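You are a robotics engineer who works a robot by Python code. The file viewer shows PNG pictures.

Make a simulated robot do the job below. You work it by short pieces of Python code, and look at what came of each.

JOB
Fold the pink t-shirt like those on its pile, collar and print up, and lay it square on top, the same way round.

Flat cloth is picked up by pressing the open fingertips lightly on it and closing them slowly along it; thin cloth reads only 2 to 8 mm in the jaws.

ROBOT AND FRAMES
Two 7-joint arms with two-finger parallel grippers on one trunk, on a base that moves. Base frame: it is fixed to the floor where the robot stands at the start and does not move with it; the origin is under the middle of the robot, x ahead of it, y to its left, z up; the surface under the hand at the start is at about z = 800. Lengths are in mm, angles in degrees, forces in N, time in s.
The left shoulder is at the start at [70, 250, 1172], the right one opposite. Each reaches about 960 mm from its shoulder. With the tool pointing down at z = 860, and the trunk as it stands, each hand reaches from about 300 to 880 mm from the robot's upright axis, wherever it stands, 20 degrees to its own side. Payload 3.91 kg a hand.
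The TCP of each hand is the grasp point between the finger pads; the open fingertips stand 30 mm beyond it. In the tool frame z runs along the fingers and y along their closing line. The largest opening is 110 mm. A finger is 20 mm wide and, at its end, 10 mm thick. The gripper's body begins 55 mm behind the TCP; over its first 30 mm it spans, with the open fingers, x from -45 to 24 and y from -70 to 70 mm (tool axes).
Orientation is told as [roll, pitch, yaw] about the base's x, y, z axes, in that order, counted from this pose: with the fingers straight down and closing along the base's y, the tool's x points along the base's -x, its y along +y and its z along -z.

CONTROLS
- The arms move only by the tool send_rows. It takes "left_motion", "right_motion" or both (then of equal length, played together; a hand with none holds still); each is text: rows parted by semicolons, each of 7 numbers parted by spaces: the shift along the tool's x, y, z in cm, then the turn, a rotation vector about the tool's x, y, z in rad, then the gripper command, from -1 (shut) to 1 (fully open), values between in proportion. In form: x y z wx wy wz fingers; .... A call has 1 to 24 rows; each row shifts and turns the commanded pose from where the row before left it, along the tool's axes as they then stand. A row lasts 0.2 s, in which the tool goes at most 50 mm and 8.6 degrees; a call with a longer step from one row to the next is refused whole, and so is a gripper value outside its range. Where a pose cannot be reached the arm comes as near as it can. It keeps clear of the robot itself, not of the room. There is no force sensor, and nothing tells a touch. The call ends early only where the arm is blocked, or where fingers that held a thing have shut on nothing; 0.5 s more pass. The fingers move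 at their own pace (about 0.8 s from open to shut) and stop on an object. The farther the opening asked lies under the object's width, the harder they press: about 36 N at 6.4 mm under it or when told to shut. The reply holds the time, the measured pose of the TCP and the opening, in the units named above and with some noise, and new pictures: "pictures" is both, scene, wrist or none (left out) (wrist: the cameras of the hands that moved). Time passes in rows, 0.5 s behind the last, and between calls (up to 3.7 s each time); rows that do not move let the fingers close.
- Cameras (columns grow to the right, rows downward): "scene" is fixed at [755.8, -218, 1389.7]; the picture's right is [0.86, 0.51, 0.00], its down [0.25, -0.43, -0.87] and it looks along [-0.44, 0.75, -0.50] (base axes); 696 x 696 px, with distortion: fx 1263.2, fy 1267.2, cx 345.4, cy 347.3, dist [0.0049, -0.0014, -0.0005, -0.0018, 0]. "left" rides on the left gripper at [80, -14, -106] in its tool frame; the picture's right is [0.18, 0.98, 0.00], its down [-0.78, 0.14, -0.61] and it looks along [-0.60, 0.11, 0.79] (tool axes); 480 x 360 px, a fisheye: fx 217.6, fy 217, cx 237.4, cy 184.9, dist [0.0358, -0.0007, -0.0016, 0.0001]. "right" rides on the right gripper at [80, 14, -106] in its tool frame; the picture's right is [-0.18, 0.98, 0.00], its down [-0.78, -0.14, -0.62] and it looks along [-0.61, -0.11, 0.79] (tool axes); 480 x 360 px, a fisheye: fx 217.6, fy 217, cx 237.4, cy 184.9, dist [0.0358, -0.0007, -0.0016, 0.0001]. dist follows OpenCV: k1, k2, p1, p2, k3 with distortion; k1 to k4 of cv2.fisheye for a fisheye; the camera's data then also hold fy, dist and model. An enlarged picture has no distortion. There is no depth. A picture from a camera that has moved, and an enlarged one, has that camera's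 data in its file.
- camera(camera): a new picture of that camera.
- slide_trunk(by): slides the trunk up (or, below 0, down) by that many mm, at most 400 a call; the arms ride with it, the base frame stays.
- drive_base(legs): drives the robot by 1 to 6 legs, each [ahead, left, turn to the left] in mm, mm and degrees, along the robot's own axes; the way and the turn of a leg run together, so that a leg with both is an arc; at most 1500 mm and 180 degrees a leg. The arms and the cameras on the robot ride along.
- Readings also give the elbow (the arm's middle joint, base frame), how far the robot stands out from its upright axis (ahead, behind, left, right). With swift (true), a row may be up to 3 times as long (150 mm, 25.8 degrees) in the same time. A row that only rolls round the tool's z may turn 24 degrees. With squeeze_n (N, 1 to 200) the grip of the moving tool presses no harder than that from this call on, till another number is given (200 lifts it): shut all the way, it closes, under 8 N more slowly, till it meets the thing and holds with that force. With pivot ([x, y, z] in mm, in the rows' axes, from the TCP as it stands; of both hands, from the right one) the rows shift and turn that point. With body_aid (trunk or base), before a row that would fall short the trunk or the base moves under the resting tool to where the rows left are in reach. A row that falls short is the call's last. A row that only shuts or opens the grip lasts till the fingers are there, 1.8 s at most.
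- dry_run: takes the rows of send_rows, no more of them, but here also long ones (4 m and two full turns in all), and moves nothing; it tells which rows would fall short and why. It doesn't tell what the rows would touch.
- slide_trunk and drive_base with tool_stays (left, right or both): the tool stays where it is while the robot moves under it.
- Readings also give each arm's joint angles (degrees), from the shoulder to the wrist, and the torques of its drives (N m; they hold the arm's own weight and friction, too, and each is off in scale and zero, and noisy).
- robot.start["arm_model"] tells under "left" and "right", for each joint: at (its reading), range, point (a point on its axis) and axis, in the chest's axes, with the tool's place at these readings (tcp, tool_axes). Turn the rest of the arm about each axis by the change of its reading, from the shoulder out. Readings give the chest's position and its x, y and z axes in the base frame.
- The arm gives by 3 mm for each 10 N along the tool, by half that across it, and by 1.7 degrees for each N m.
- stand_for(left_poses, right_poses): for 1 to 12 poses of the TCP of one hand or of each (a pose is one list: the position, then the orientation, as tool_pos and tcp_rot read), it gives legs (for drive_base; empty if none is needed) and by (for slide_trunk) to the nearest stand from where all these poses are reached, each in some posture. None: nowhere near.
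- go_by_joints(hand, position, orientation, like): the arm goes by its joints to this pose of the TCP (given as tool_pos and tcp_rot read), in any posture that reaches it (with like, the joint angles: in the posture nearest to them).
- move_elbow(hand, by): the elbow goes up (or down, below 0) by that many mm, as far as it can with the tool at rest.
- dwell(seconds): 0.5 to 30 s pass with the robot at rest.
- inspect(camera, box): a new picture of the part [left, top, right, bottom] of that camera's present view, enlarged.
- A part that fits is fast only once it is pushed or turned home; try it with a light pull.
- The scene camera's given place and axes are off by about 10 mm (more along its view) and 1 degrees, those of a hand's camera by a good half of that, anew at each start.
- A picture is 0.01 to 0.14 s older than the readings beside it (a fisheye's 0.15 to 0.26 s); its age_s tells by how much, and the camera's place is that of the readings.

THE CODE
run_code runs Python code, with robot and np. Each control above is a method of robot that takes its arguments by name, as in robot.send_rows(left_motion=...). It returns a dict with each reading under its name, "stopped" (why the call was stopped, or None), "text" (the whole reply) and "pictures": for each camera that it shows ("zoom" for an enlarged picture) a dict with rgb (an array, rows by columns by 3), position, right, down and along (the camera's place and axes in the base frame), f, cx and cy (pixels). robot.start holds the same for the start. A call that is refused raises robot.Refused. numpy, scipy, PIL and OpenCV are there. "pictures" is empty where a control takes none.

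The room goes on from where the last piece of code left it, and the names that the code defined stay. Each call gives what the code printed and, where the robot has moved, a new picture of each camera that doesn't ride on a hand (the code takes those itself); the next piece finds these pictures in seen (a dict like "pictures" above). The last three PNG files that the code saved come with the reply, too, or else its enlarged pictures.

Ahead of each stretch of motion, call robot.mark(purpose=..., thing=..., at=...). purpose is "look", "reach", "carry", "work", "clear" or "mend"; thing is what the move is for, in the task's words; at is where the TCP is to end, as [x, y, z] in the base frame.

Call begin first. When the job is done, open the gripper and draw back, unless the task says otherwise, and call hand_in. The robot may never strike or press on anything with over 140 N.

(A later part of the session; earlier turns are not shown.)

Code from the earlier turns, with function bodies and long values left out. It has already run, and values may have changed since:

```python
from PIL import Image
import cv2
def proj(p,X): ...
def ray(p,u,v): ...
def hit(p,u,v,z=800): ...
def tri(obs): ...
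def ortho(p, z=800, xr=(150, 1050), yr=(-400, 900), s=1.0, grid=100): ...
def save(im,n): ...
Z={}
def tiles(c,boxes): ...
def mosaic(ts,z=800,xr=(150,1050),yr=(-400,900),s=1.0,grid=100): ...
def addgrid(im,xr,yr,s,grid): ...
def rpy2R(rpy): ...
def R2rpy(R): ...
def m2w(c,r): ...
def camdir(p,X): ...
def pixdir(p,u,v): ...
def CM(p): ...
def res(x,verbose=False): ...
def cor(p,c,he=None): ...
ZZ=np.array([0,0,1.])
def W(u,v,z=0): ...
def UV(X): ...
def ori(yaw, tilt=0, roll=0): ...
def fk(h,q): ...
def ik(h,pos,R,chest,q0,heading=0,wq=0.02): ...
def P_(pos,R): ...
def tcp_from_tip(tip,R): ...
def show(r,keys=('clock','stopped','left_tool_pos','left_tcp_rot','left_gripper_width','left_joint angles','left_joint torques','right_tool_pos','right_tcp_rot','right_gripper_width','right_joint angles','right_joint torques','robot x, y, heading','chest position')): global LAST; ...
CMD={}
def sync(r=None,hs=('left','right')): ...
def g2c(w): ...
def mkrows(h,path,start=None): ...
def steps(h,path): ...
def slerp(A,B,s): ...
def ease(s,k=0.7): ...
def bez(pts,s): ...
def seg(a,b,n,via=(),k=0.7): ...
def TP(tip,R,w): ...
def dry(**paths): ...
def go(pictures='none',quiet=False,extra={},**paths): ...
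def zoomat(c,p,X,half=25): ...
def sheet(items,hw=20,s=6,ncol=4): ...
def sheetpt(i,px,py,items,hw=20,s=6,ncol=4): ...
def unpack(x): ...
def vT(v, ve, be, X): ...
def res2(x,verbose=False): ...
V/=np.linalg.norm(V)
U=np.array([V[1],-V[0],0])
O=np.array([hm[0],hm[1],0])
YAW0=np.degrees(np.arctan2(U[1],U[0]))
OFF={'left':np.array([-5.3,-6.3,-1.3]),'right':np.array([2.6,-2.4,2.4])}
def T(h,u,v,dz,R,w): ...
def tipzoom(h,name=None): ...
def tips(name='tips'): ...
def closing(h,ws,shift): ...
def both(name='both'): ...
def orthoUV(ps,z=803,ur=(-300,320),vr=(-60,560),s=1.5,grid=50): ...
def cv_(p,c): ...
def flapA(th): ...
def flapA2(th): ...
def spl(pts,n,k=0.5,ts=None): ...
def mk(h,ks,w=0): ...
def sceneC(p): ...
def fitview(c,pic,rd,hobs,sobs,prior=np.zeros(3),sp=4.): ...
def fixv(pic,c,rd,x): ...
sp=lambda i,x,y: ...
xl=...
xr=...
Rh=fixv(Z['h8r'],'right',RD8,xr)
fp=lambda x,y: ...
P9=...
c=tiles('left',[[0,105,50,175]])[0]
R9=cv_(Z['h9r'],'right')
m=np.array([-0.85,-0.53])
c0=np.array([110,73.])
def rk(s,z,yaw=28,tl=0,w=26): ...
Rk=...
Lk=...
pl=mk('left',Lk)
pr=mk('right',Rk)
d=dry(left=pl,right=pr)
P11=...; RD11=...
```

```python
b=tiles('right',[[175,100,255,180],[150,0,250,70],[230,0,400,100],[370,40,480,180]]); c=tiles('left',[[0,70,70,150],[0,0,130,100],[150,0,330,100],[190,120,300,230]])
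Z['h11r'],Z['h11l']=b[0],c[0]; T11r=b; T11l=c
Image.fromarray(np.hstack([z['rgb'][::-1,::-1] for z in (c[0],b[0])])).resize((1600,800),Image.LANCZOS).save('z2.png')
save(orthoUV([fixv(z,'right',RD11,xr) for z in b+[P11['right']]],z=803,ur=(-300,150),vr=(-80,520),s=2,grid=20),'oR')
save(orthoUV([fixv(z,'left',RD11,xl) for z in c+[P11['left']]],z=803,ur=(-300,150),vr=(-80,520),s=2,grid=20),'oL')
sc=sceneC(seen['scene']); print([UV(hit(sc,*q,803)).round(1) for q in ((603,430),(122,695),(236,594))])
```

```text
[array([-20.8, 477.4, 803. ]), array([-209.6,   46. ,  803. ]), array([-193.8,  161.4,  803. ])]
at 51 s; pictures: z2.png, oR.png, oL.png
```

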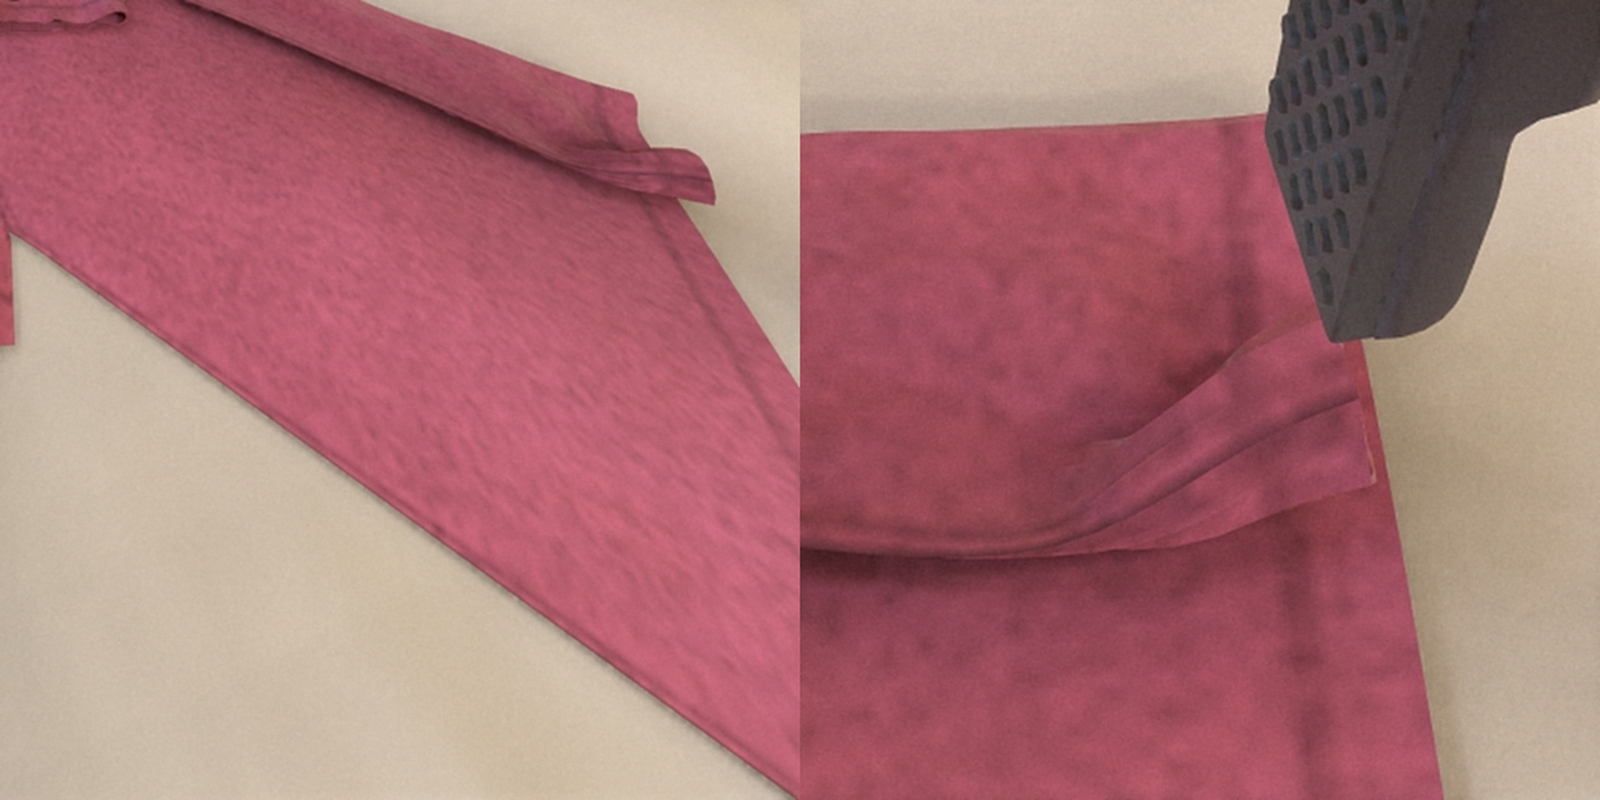

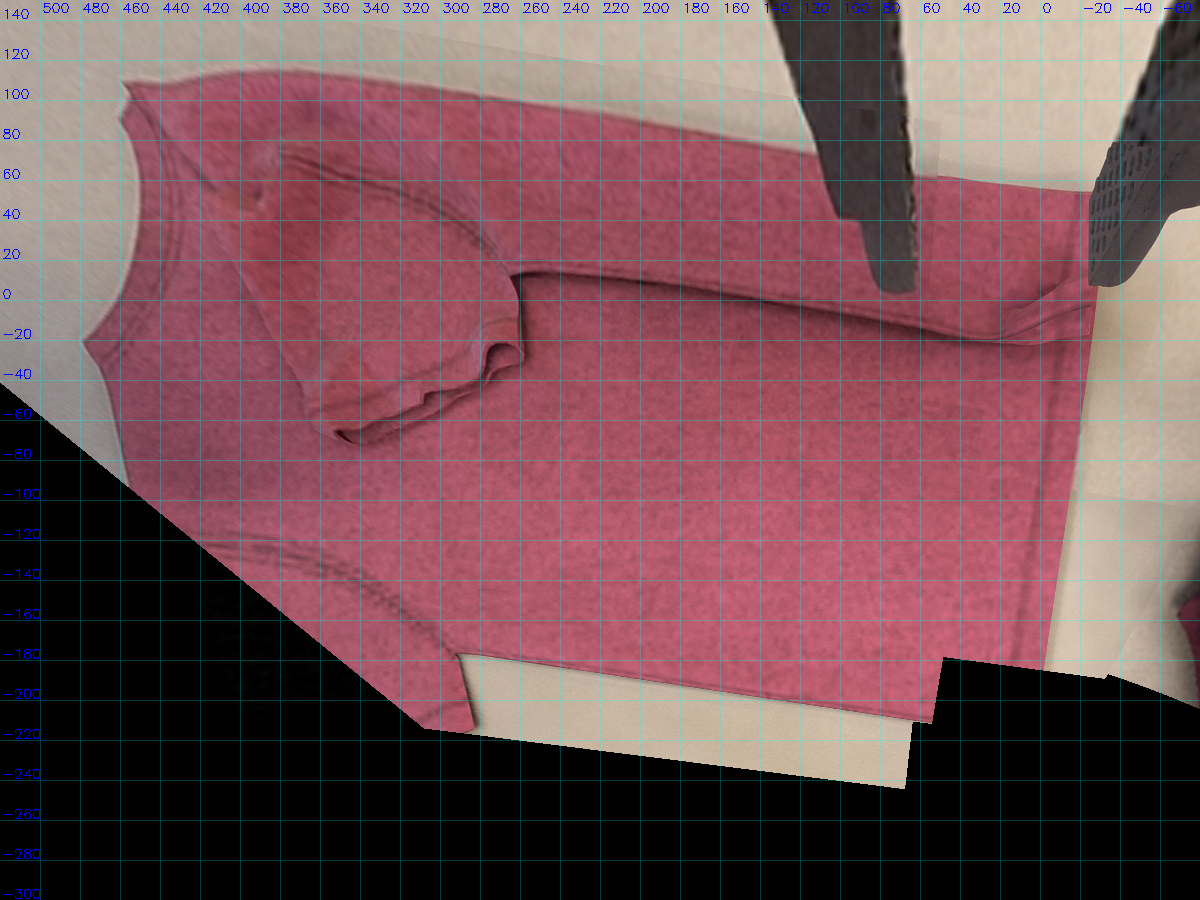

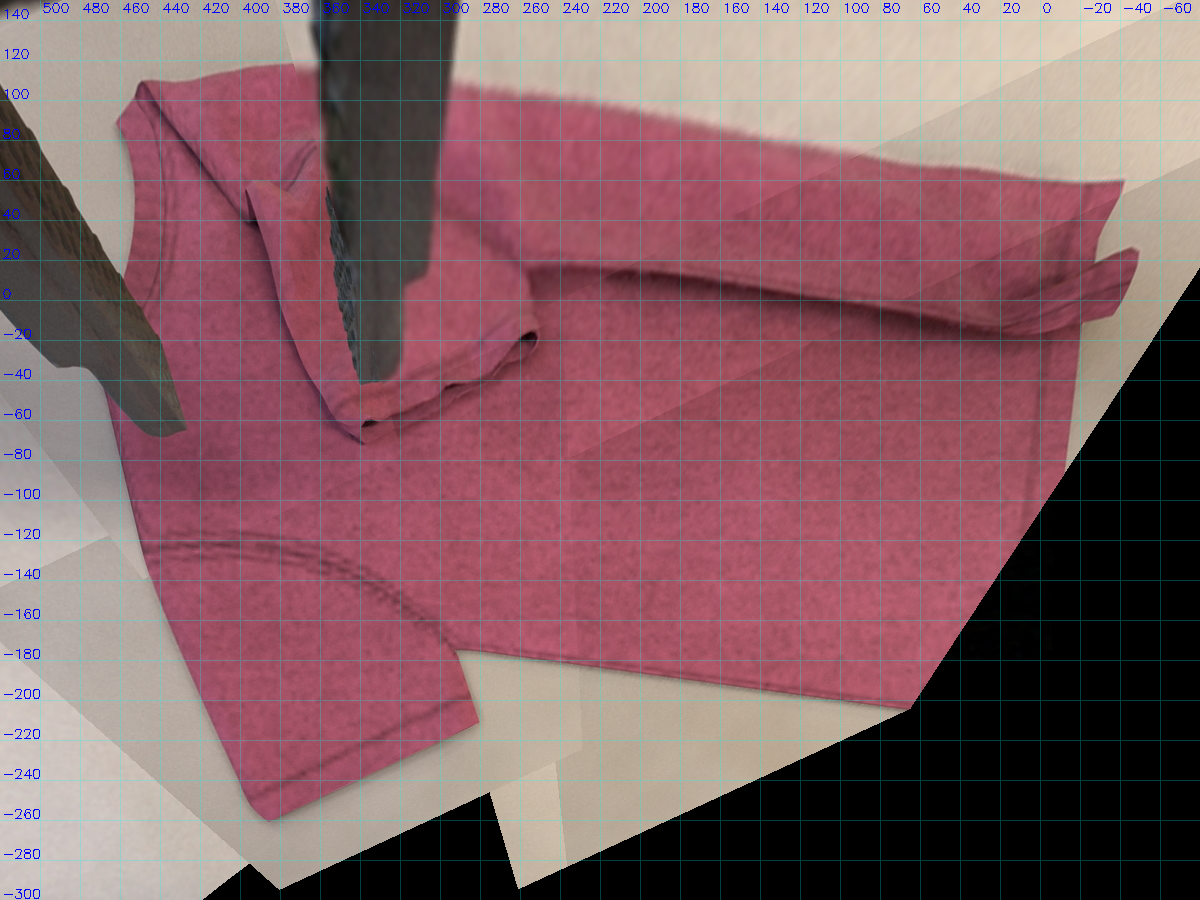

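```python
MAT={'pitN':(-182.7,290.1),'hemN':(-181,0),'colN':(-56.2,498),'colF':(56.2,497.5),'slNu':(-279.5,375),'slNl':(-217.3,276)}
def refit(obs):
    global O,U,V,YAW0
    A=np.array([MAT[k] for k in obs]); B=np.array([obs[k][:2] for k in obs]); a,b=A.mean(0),B.mean(0)
    H=(A-a).T@(B-b); th=np.arctan2(H[0,1]-H[1,0],H[0,0]+H[1,1]); Rm=np.array([[np.cos(th),-np.sin(th)],[np.sin(th),np.cos(th)]])
    O=np.r_[b-Rm@a,0]; U=np.r_[Rm[:,0],0]; V=np.r_[Rm[:,1],0]; YAW0=np.degrees(th); print('frame',O,YAW0,'res',np.linalg.norm(A@Rm.T+O[:2]-B,axis=1))
refit(dict(pitN=W(-175.8,291),colN=W(-21,477.6),colF=W(90,461),slNu=W(-260.5,385),slNl=W(-212,281),hemN=W(-217.5,3)))
save(orthoUV([fixv(z,'right',RD11,xr) for z in T11r+[P11['right']]],z=807,ur=(-300,150),vr=(-60,540),s=2,grid=20),'oR')
OFF['left']=np.array([-1.8,-3.5,-2.]); OFF['right']=np.array([3.8,0.,3.5])
eN=np.array([-0.53,0.85]); nN=np.array([-0.85,-0.53])
gL=np.array(MAT['slNu'])-44*eN-20*nN; gR=np.array([-181+20,15.]); print(gL,gR)
RL=ori(YAW0-58); RR=ori(YAW0-90)
aL=T('left',*gL,22,RL,32); aR=T('right',*gR,22,RR,32)
pl=seg(CMD['left'],aL,14,via=[aL[0]+ZZ*75],k=0.4); pr=seg(CMD['right'],aR,14,via=[aR[0]+ZZ*75],k=0.4)
bL=T('left',*gL,-2,RL,32); bR=T('right',*gR,-2,RR,32)
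def oriR(yaw,lean): return ori(yaw,0,lean)
print((oriR(-90,20)[:,2]).round(2),(oriR(-90,-20)[:,2]).round(2))
d=dry(left=pl+[bL,T('left',-96,356,110,oriR(YAW0-90,0),0),T('left',29,356,21,oriR(YAW0-122,-20),0)],right=pr+[bR,T('right',-96,15,42,RR,0),T('right',-51,15,16,oriR(YAW0-90,-20),0)]); print(steps('left',pl),steps('right',pr))
```

```text
frame [513.63 147.75   0.  ] -4.707975605488123 res [1.37 0.42 0.38 2.75 0.68 1.24]
[-239.18  348.2 ] [-161.   15.]
[ 0.34  0.   -0.94] [-0.34 -0.   -0.94]
DRY {'left': (np.float64(181.9), np.float64(37.6)), 'right': (np.float64(78.5), np.float64(20.0))} every row is in reach
(np.float64(11.9), np.float64(7.1)) (np.float64(15.8), np.float64(8.8))
at 51 s; pictures: scene, oR.png
```

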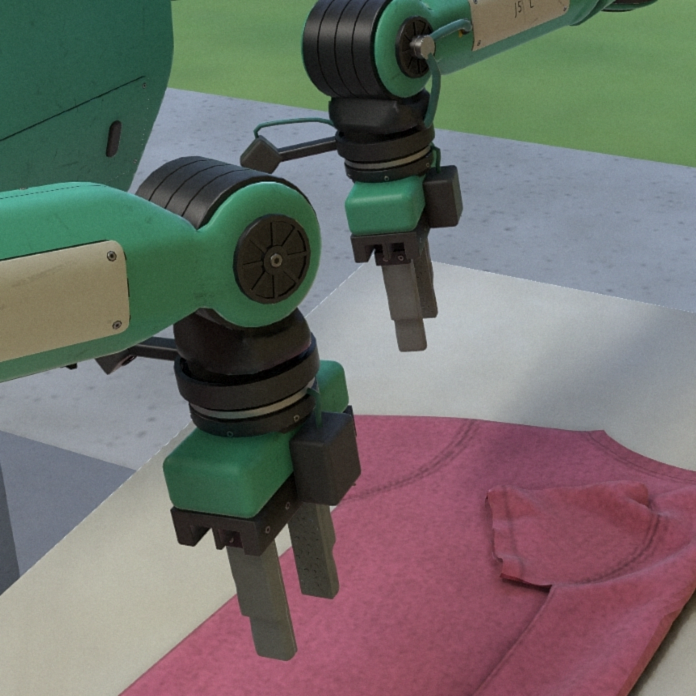

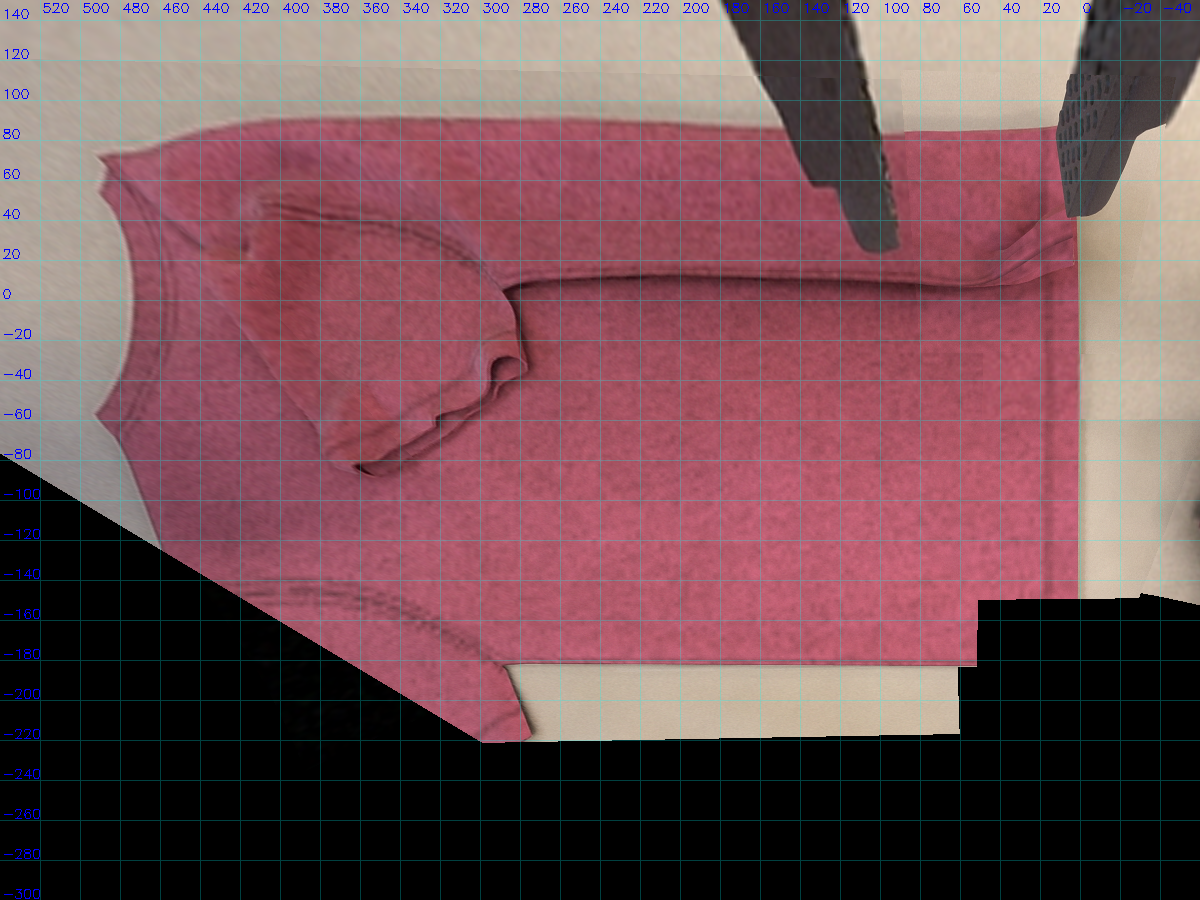

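```python
pl=seg(CMD['left'],aL,15,via=[aL[0]+ZZ*75],k=0.4); pr=seg(CMD['right'],aR,15,via=[aR[0]+ZZ*75],k=0.4)
robot.mark(purpose='reach',thing='near sleeve and near hem corner of the pink t-shirt',at=[float(v) for v in aL[0]])
r=go(left=pl,right=pr); P12=both(); RD12=r
def mark_tips(im,h,ur,vr,s,w=None,pose=None):
    p,R,w0=pose or CMD[h]; w=w0 if w is None else w
    for sg in (1,-1):
        q=np.array([UV(p+OFF[h]+R@np.array([a,sg*(w/2+b),30])) for a,b in ((10,0),(-10,0),(-10,10),(10,10))])
        cv2.polylines(im,[np.c_[(vr[1]-q[:,1])*s,(ur[1]-q[:,0])*s].round().astype(np.int32)],True,(255,255,0),1)
    return im
ims=[]
for h,ur,vr in (('left',(-320,-120),(250,480)),('right',(-260,-60),(-70,160))):
    ims.append(mark_tips(orthoUV([cv_(P12[h],h)],z=803,ur=ur,vr=vr,s=3,grid=20),h,ur,vr,3))
save(np.hstack(ims),'o')
```

```text
clock 54.1
stopped None
left pos [305.5, 517.5, 854.6] err [-0.1 -0.4  0.8] [ 0.  -0.1 -0.2] w 33.1 
   q [81.1, 29.7, -106.3, 134.3, 69.5, -81.0, 43.6] tau [12.68, 0.21, 6.93, 3.95, 0.16, 0.05, 0.09]
right pos [349.1, 174.2, 848.6] err [-1.5 -1.7  0.3] [ 0.3  0.2 -0.1] w 33.1 
   q [78.4, 65.3, -103.5, 135.7, -111.0, 76.9, -11.0] tau [14.63, 3.14, 6.19, 2.52, 0.11, 0.02, 0.19]
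at 54 s; pictures: scene, both.png, o.png
```

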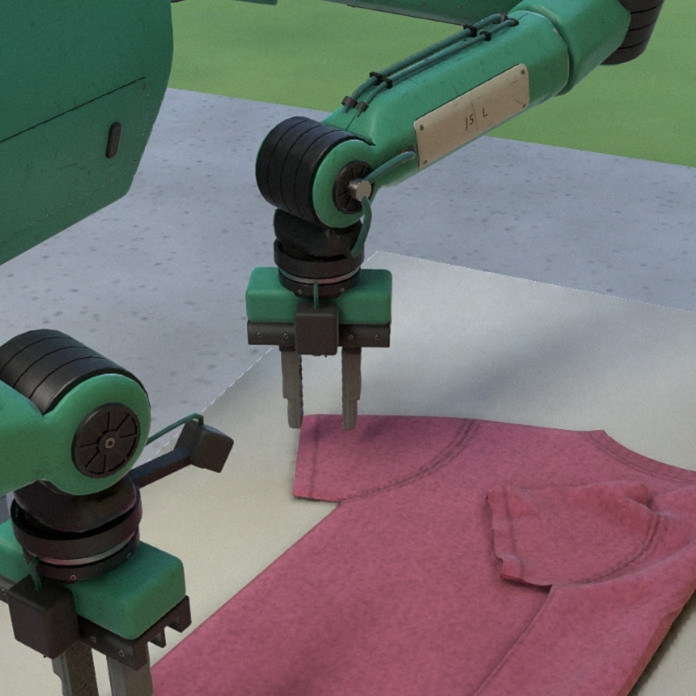

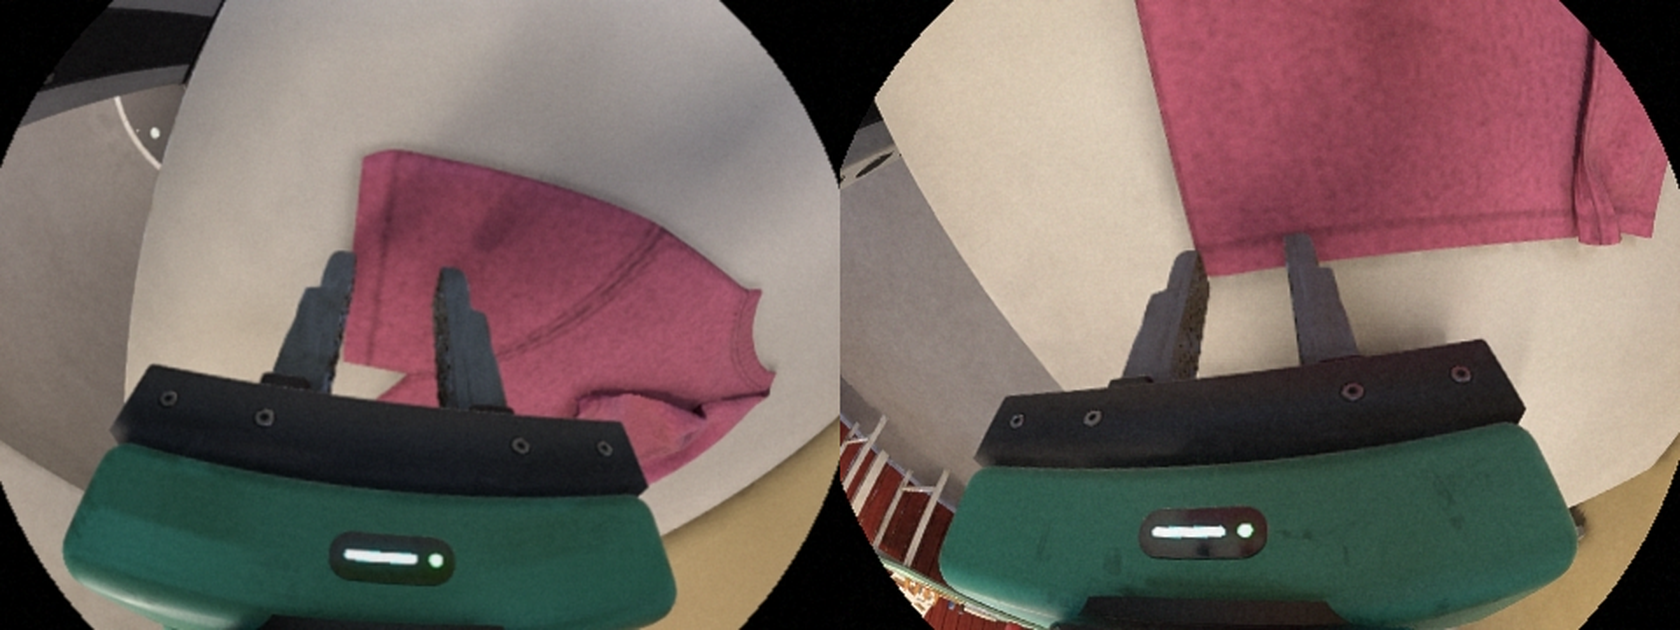

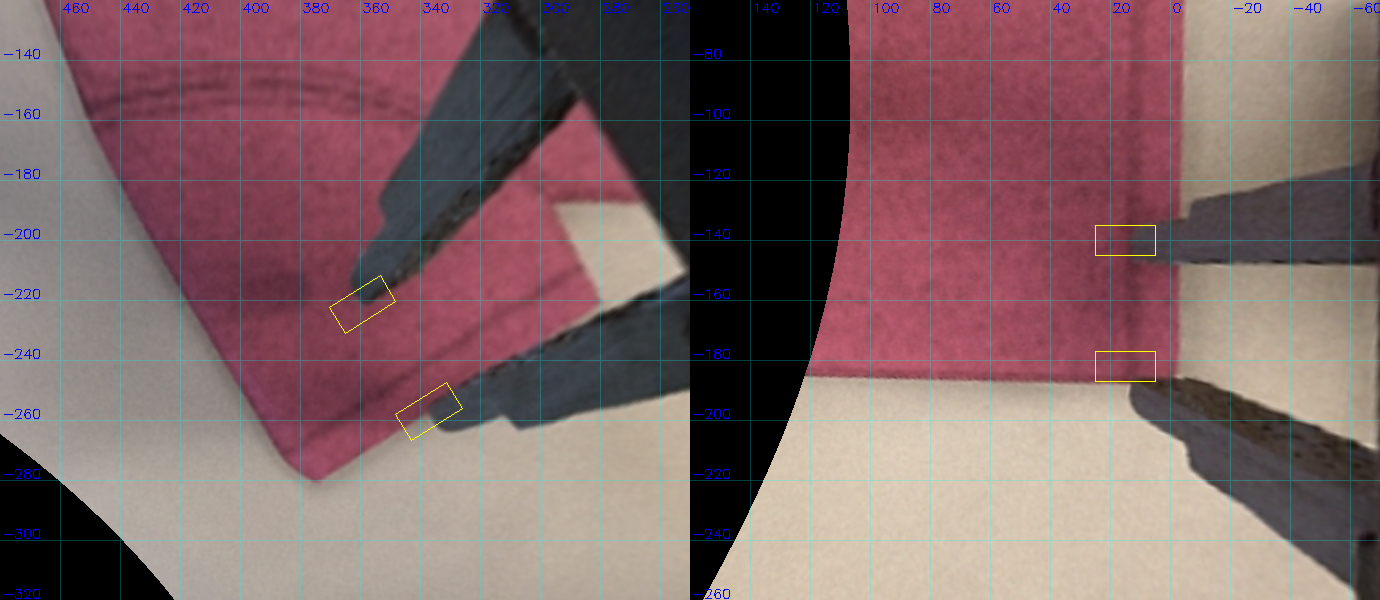

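```python
OFF['right']=OFF['right']+U*5+V*3; gR=np.array([-158,17.]); gL=gL-1*nN
bL=T('left',*gL,0,RL,32); bR=T('right',*gR,0,RR,32)
r=go(left=seg(CMD['left'],bL,4),right=seg(CMD['right'],bR,4)); tips();
```

```text
clock 55.7
stopped None
left pos [306.7, 518.3, 833.3] err [ 0.2 -0.1  1.5] [-0.   0.1 -0.2] w 29.2 
   q [79.0, 29.7, -108.0, 132.6, 66.7, -79.8, 42.9] tau [12.8, -0.26, 6.28, 2.97, 0.17, 0.0, -0.03]
right pos [347.9, 174.2, 830.3] err [-0.6 -0.9  4. ] [ 0.3 -0.2  0. ] w 32.0 
   q [76.0, 64.8, -104.4, 134.6, -114.1, 75.2, -10.8] tau [10.71, 2.27, 3.21, 1.68, 0.19, -0.16, 0.16]
at 56 s; pictures: scene, tips.png
```

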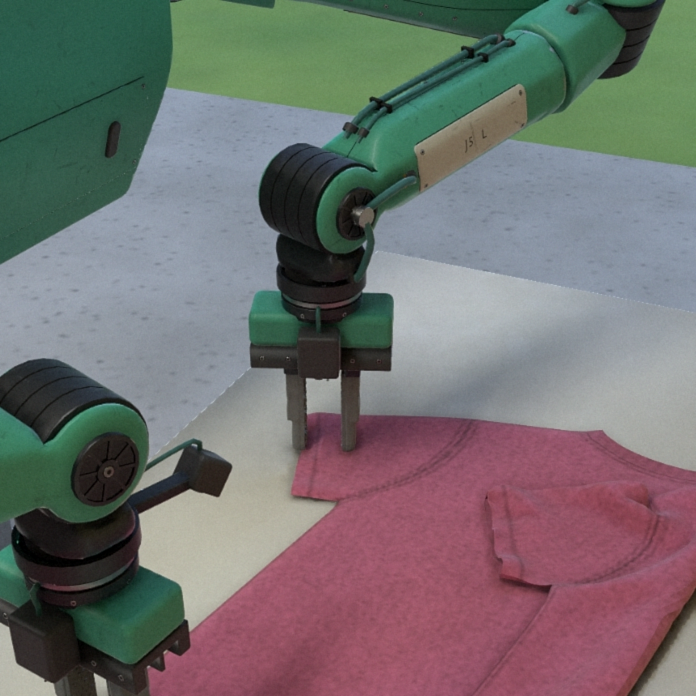

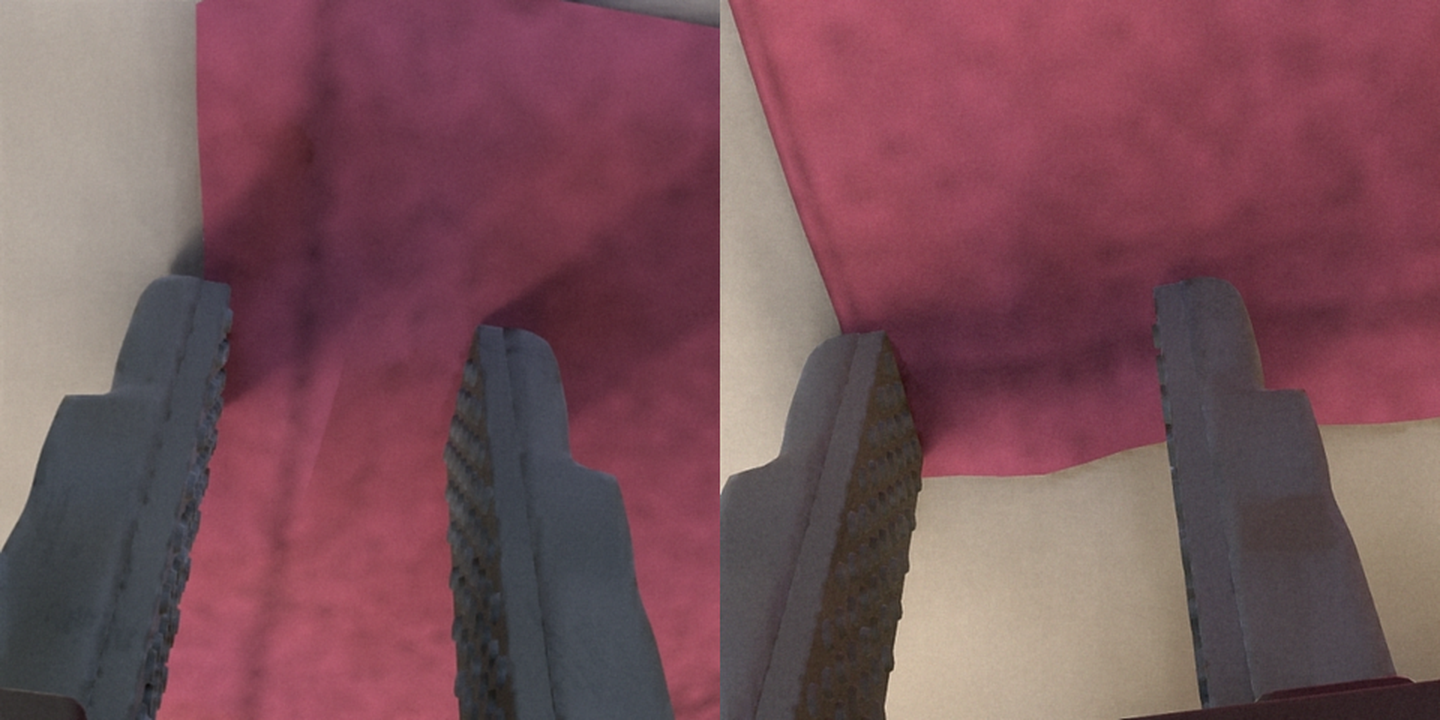

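```python
inL=-(U*nN[0]+V*nN[1])
p,R,_=CMD['left']; p=p-ZZ*2.5
wl=[29.2,29.2,25,21,17,13,8,0,0]; wr=[32,32,27,22,17,13,8,0,0]
pl=[(p+inL*min(11.5,(29.2-w)/2),R,w) for w in wl]
p,R,_=CMD['right']; p=p+ZZ*0.5; pr=[(p+U*min(13,(32-w)/2),R,w) for w in wr]
robot.mark(purpose='work',thing='pinch near sleeve and hem corner of the pink t-shirt',at=[float(v) for v in pl[-1][0]])
r=go(left=pl,right=pr); tips(); P13=both()
```

```text
clock 57.9
stopped None
left pos [316.5, 523.1, 833.3] err [-0.3 -0.5  4. ] [-0.1  0.  -0.1] w 3.2 
   q [80.1, 30.8, -108.5, 131.7, 67.4, -78.4, 41.1] tau [11.82, 0.1, 4.8, 1.82, 0.04, -0.22, -0.01]
right pos [359.3, 173.2, 830.5] err [-2.2 -0.8  3.7] [ 0.1 -0.3  0. ] w 3.6 
   q [76.3, 64.1, -103.8, 132.9, -113.1, 75.3, -11.9] tau [12.43, 1.87, 5.17, 1.72, -0.3, 0.01, 0.13]
at 59 s; pictures: scene, tips.png, both.png
```

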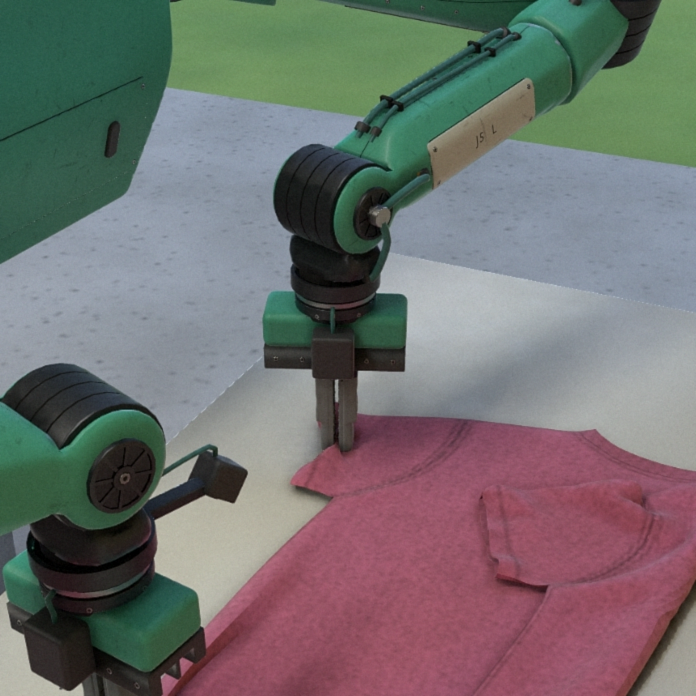

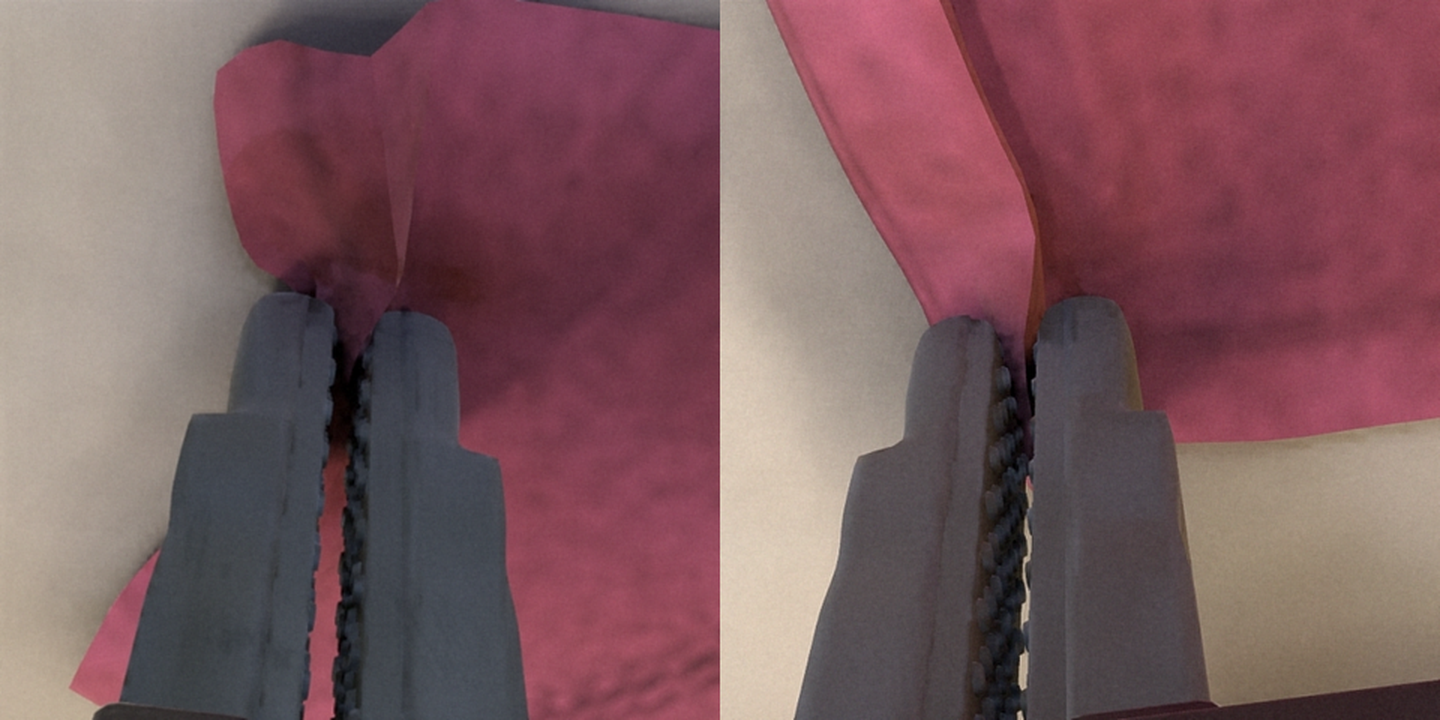

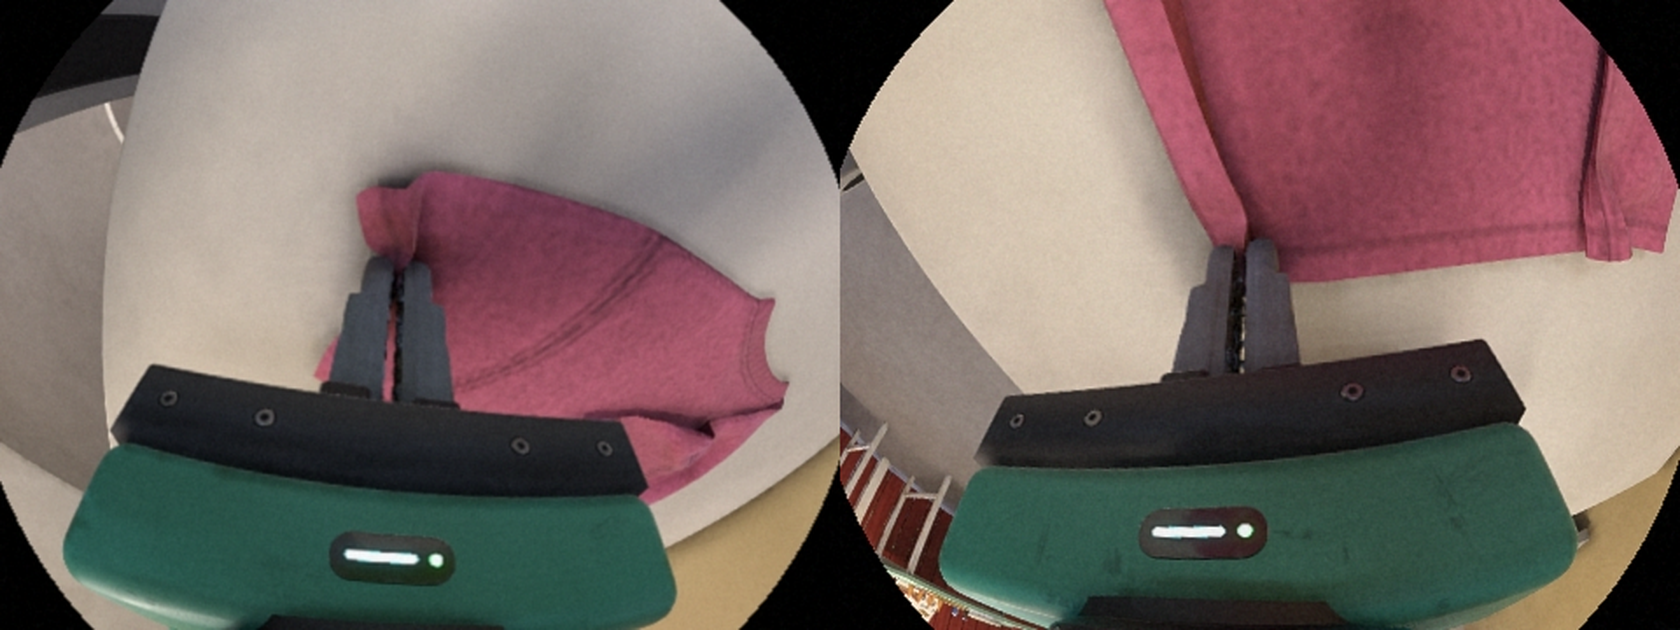

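```python
sc=sceneC(seen['scene']); print([UV(hit(sc,*q,803)).round(1) for q in ((603,430),(595,429))])
for P_x in (P12,P13):
    pass
print(UV(hit(cv_(P12['right'],'right'),(1652-840)/1.75,237/1.75,810)),UV(hit(cv_(P13['right'],'right'),(1663-840)/1.75,252/1.75,810)))
for h in OFF: print(h,UV(np.array(LAST[h+'_tool_pos'])+OFF[h]),UV(CMD[h][0]+OFF[h]))
fL,fR=-98-5.,-98-1.
def flapB(th):
    s=th/180; c,sn=np.cos(np.radians(th)),np.sin(np.radians(th)); ln=-22*max(0,(s-0.35)/0.65)
    a=(228.5+fL)+(124-(228.5+fL))*s; b=(145+fR)+(42-(145+fR))*s
    L=T('left',fL-a*c,355+1*s,2+20*s+0.84*a*sn,oriR(YAW0-58-56*s,ln),0)
    Rr=T('right',fR-b*c,17,2+15*s+0.80*b*sn,oriR(YAW0-90,ln),0)
    return L,Rr
ths=[4,10,18,27,37,47,57,67,77,87,97,107,117,127,137,146,154,161,166]
pp=[flapB(t) for t in ths]
d=dry(left=[a for a,b in pp]+[flapB(180)[0]],right=[b for a,b in pp]+[flapB(180)[1]])
if 'every row' in d['text']:
    robot.mark(purpose='work',thing='fold the near side of the pink t-shirt in',at=[float(v) for v in flapB(180)[0][0]])
    r=go(left=[a for a,b in pp],right=[b for a,b in pp]); P14=both()
    save(np.hstack([orthoUV([cv_(P14[c],c)],z=807,ur=(-200,150),vr=(-60,540),s=1.4,grid=50) for c in P14]),'o')
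```

```text
[array([-55.7, 498.2, 803. ]), array([-62. , 495.8, 803. ])]
[ 88.89  -2.55 810.  ] [ 92.72  -3.57 810.  ]
left [-228.78  354.27  831.3 ] [-228.55  354.82  827.3 ]
right [-147.11   16.01  834.  ] [-145.    17.   830.3]
DRY {'left': (np.float64(24.6), np.float64(5.1)), 'right': (np.float64(8.8), np.float64(2.6))} every row is in reach
clock 63.4
stopped None
left pos [571.2, 499.8, 876.1] err [ 0.1 -0.6  0.3] [ 0.2 -0.1 -0. ] w 3.2 
   q [84.3, 15.2, -99.6, 75.4, 98.2, -93.6, -55.1] tau [19.62, -0.39, 8.65, -0.4, 0.38, -0.22, -0.07]
right pos [456.9, 164.7, 848.6] err [-1.3 -1.3 -0. ] [-0.  -0.2  0. ] w 3.2 
   q [80.3, 53.9, -100.2, 106.6, -84.5, 84.5, -32.7] tau [20.93, 1.62, 8.57, 1.55, 0.25, 0.18, 0.14]
at 63 s; pictures: scene, both.png, o.png
```

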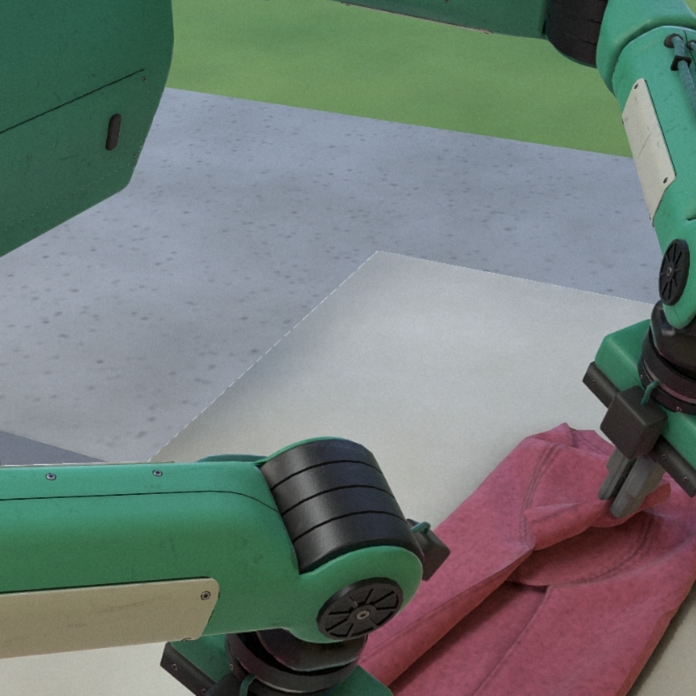

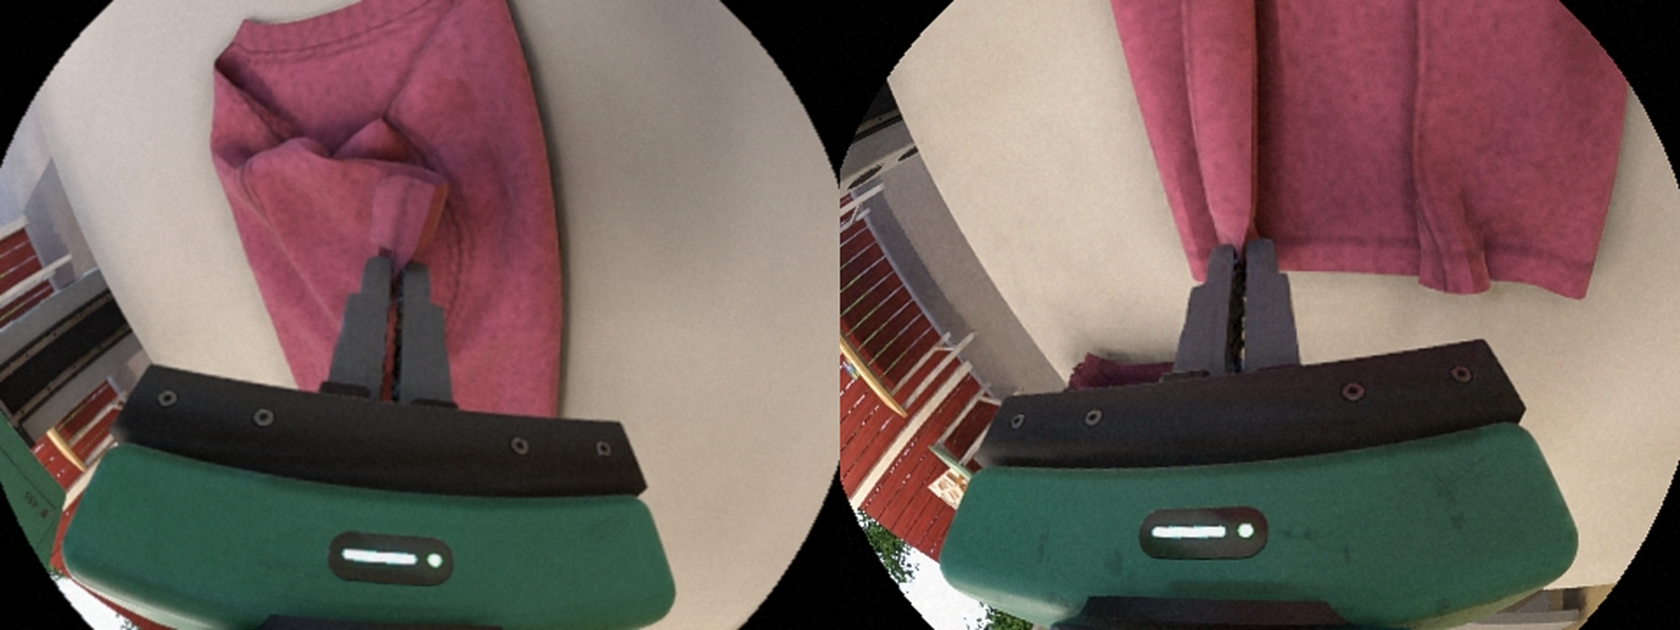

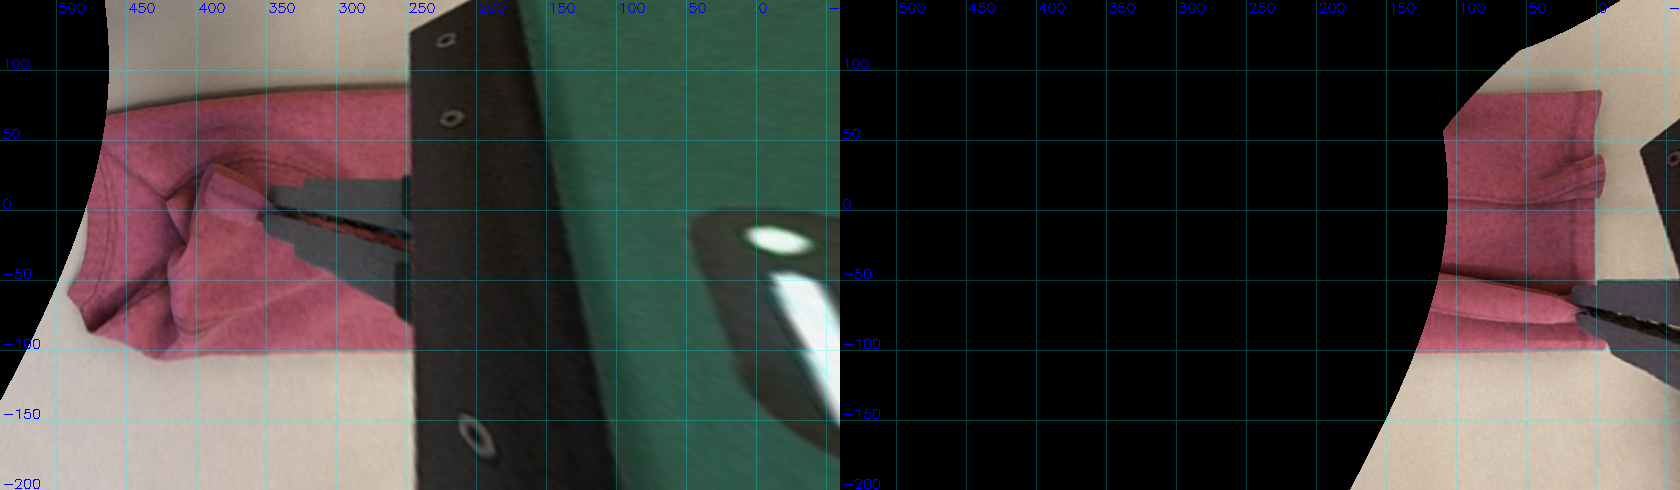

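```python
zs=tiles('scene',[[440,400,696,656]]); save(zs[0]['rgb'],'z1')
save(orthoUV([cor(zs[0],'scene'),sceneC(seen['scene'])],z=806,ur=(-140,140),vr=(60,540),s=2.4,grid=20),'o')
tips();
```

```text
at 63 s; pictures: z1.png, o.png, tips.png
```

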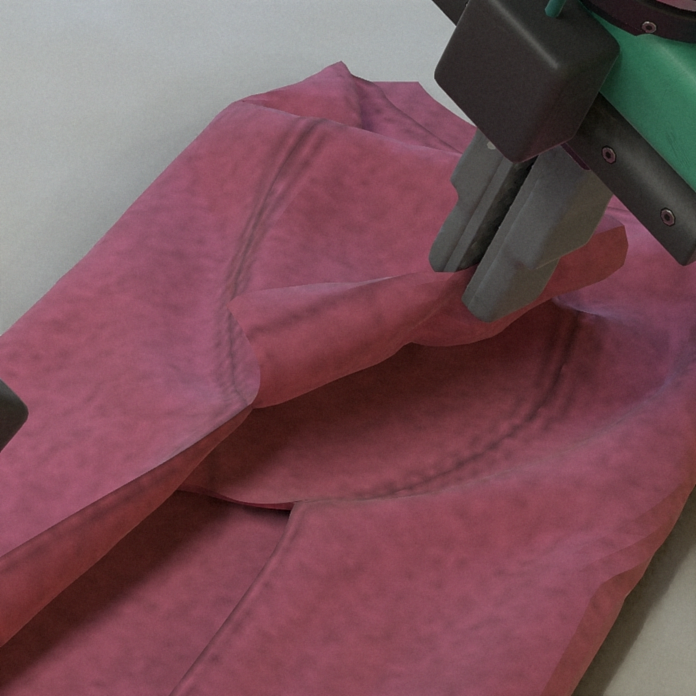

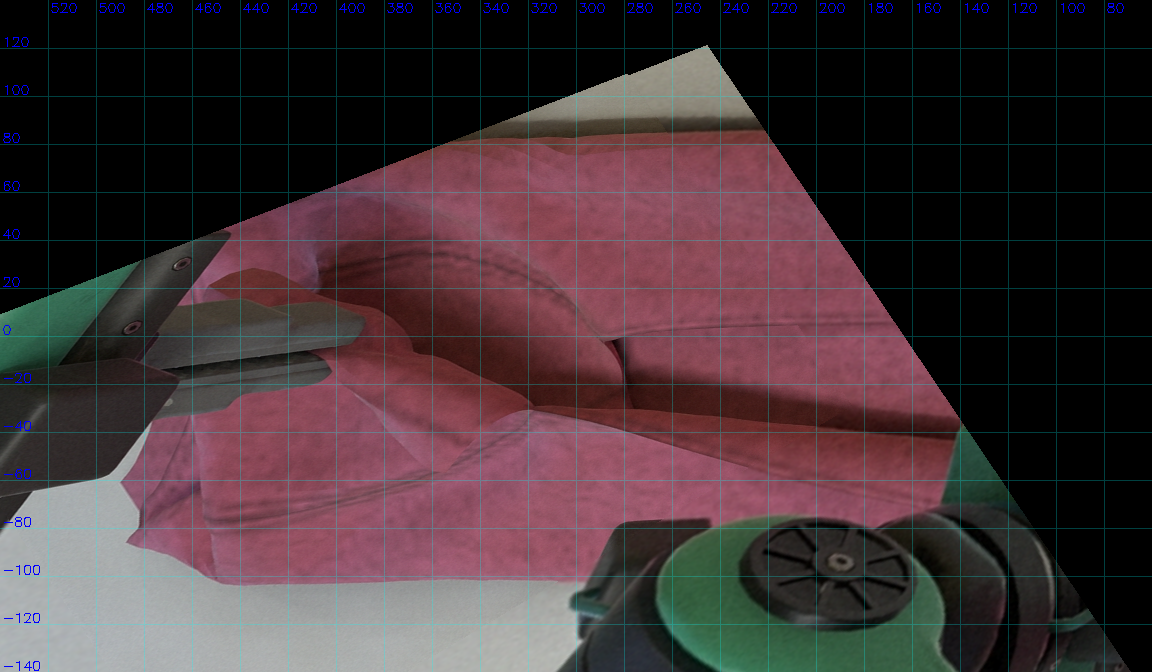

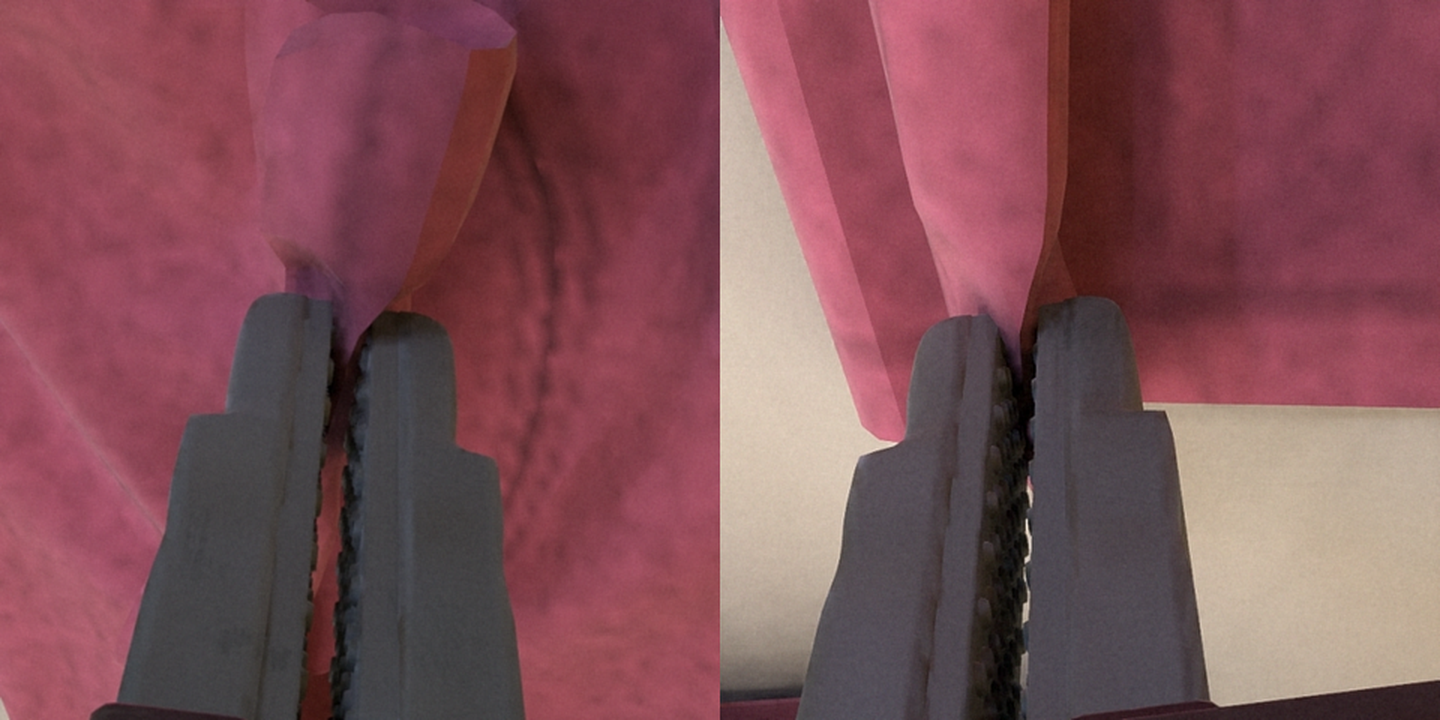

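```python
def mk2(h,ks): return [T(h,k[0],k[1],k[2],oriR(YAW0+k[3],k[4]),k[5]) for k in ks]
Lk=[(19,356,38,-111,-20,0),(20,356,29,-113,-20,0),(20,356,24,-114,-20,0),(21,356,23,-114,-19,16),(25,355,23,-114,-18,16),(32,353,23,-114,-17,16),(40,350,23,-114,-16,16)]
Rk=[(-58,17,22,-90,-19,0),(-58,17,19,-90,-19,0),(-58,17,17,-90,-19,0),(-57,17,17,-90,-18,16),(-53,17,17,-90,-17,16),(-46,17,17,-90,-16,16),(-39,17,17,-90,-15,16)]
pl=mk2('left',Lk); pr=mk2('right',Rk)
d=dry(left=pl,right=pr)
if 'every row' in d['text']:
    robot.mark(purpose='work',thing='lay down the near side of the pink t-shirt',at=[float(v) for v in pl[-1][0]])
    r=go(left=pl,right=pr); P15=both(); tips(); save(tiles('scene',[[440,400,696,656]])[0]['rgb'],'z1')
```

```text
DRY {'left': (np.float64(9.0), np.float64(2.0)), 'right': (np.float64(6.5), np.float64(1.0))} every row is in reach
clock 65.4
stopped None
left pos [590.9, 492.1, 854.3] err [-0.4 -0.7  0.7] [ 0.1  0.  -0.1] w 16.2 
   q [83.2, 13.4, -99.5, 72.0, 94.7, -91.3, -60.8] tau [19.93, -0.45, 8.13, -0.02, 0.28, -0.17, 0.05]
right pos [474.0, 163.6, 842.6] err [-0.9 -1.1  0.3] [ 0.1 -0.1  0. ] w 16.6 
   q [80.6, 53.8, -99.5, 106.3, -87.7, 82.9, -32.6] tau [21.22, 2.25, 8.71, 1.36, 0.21, 0.2, 0.07]
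at 65 s; pictures: scene, both.png, tips.png, z1.png
```

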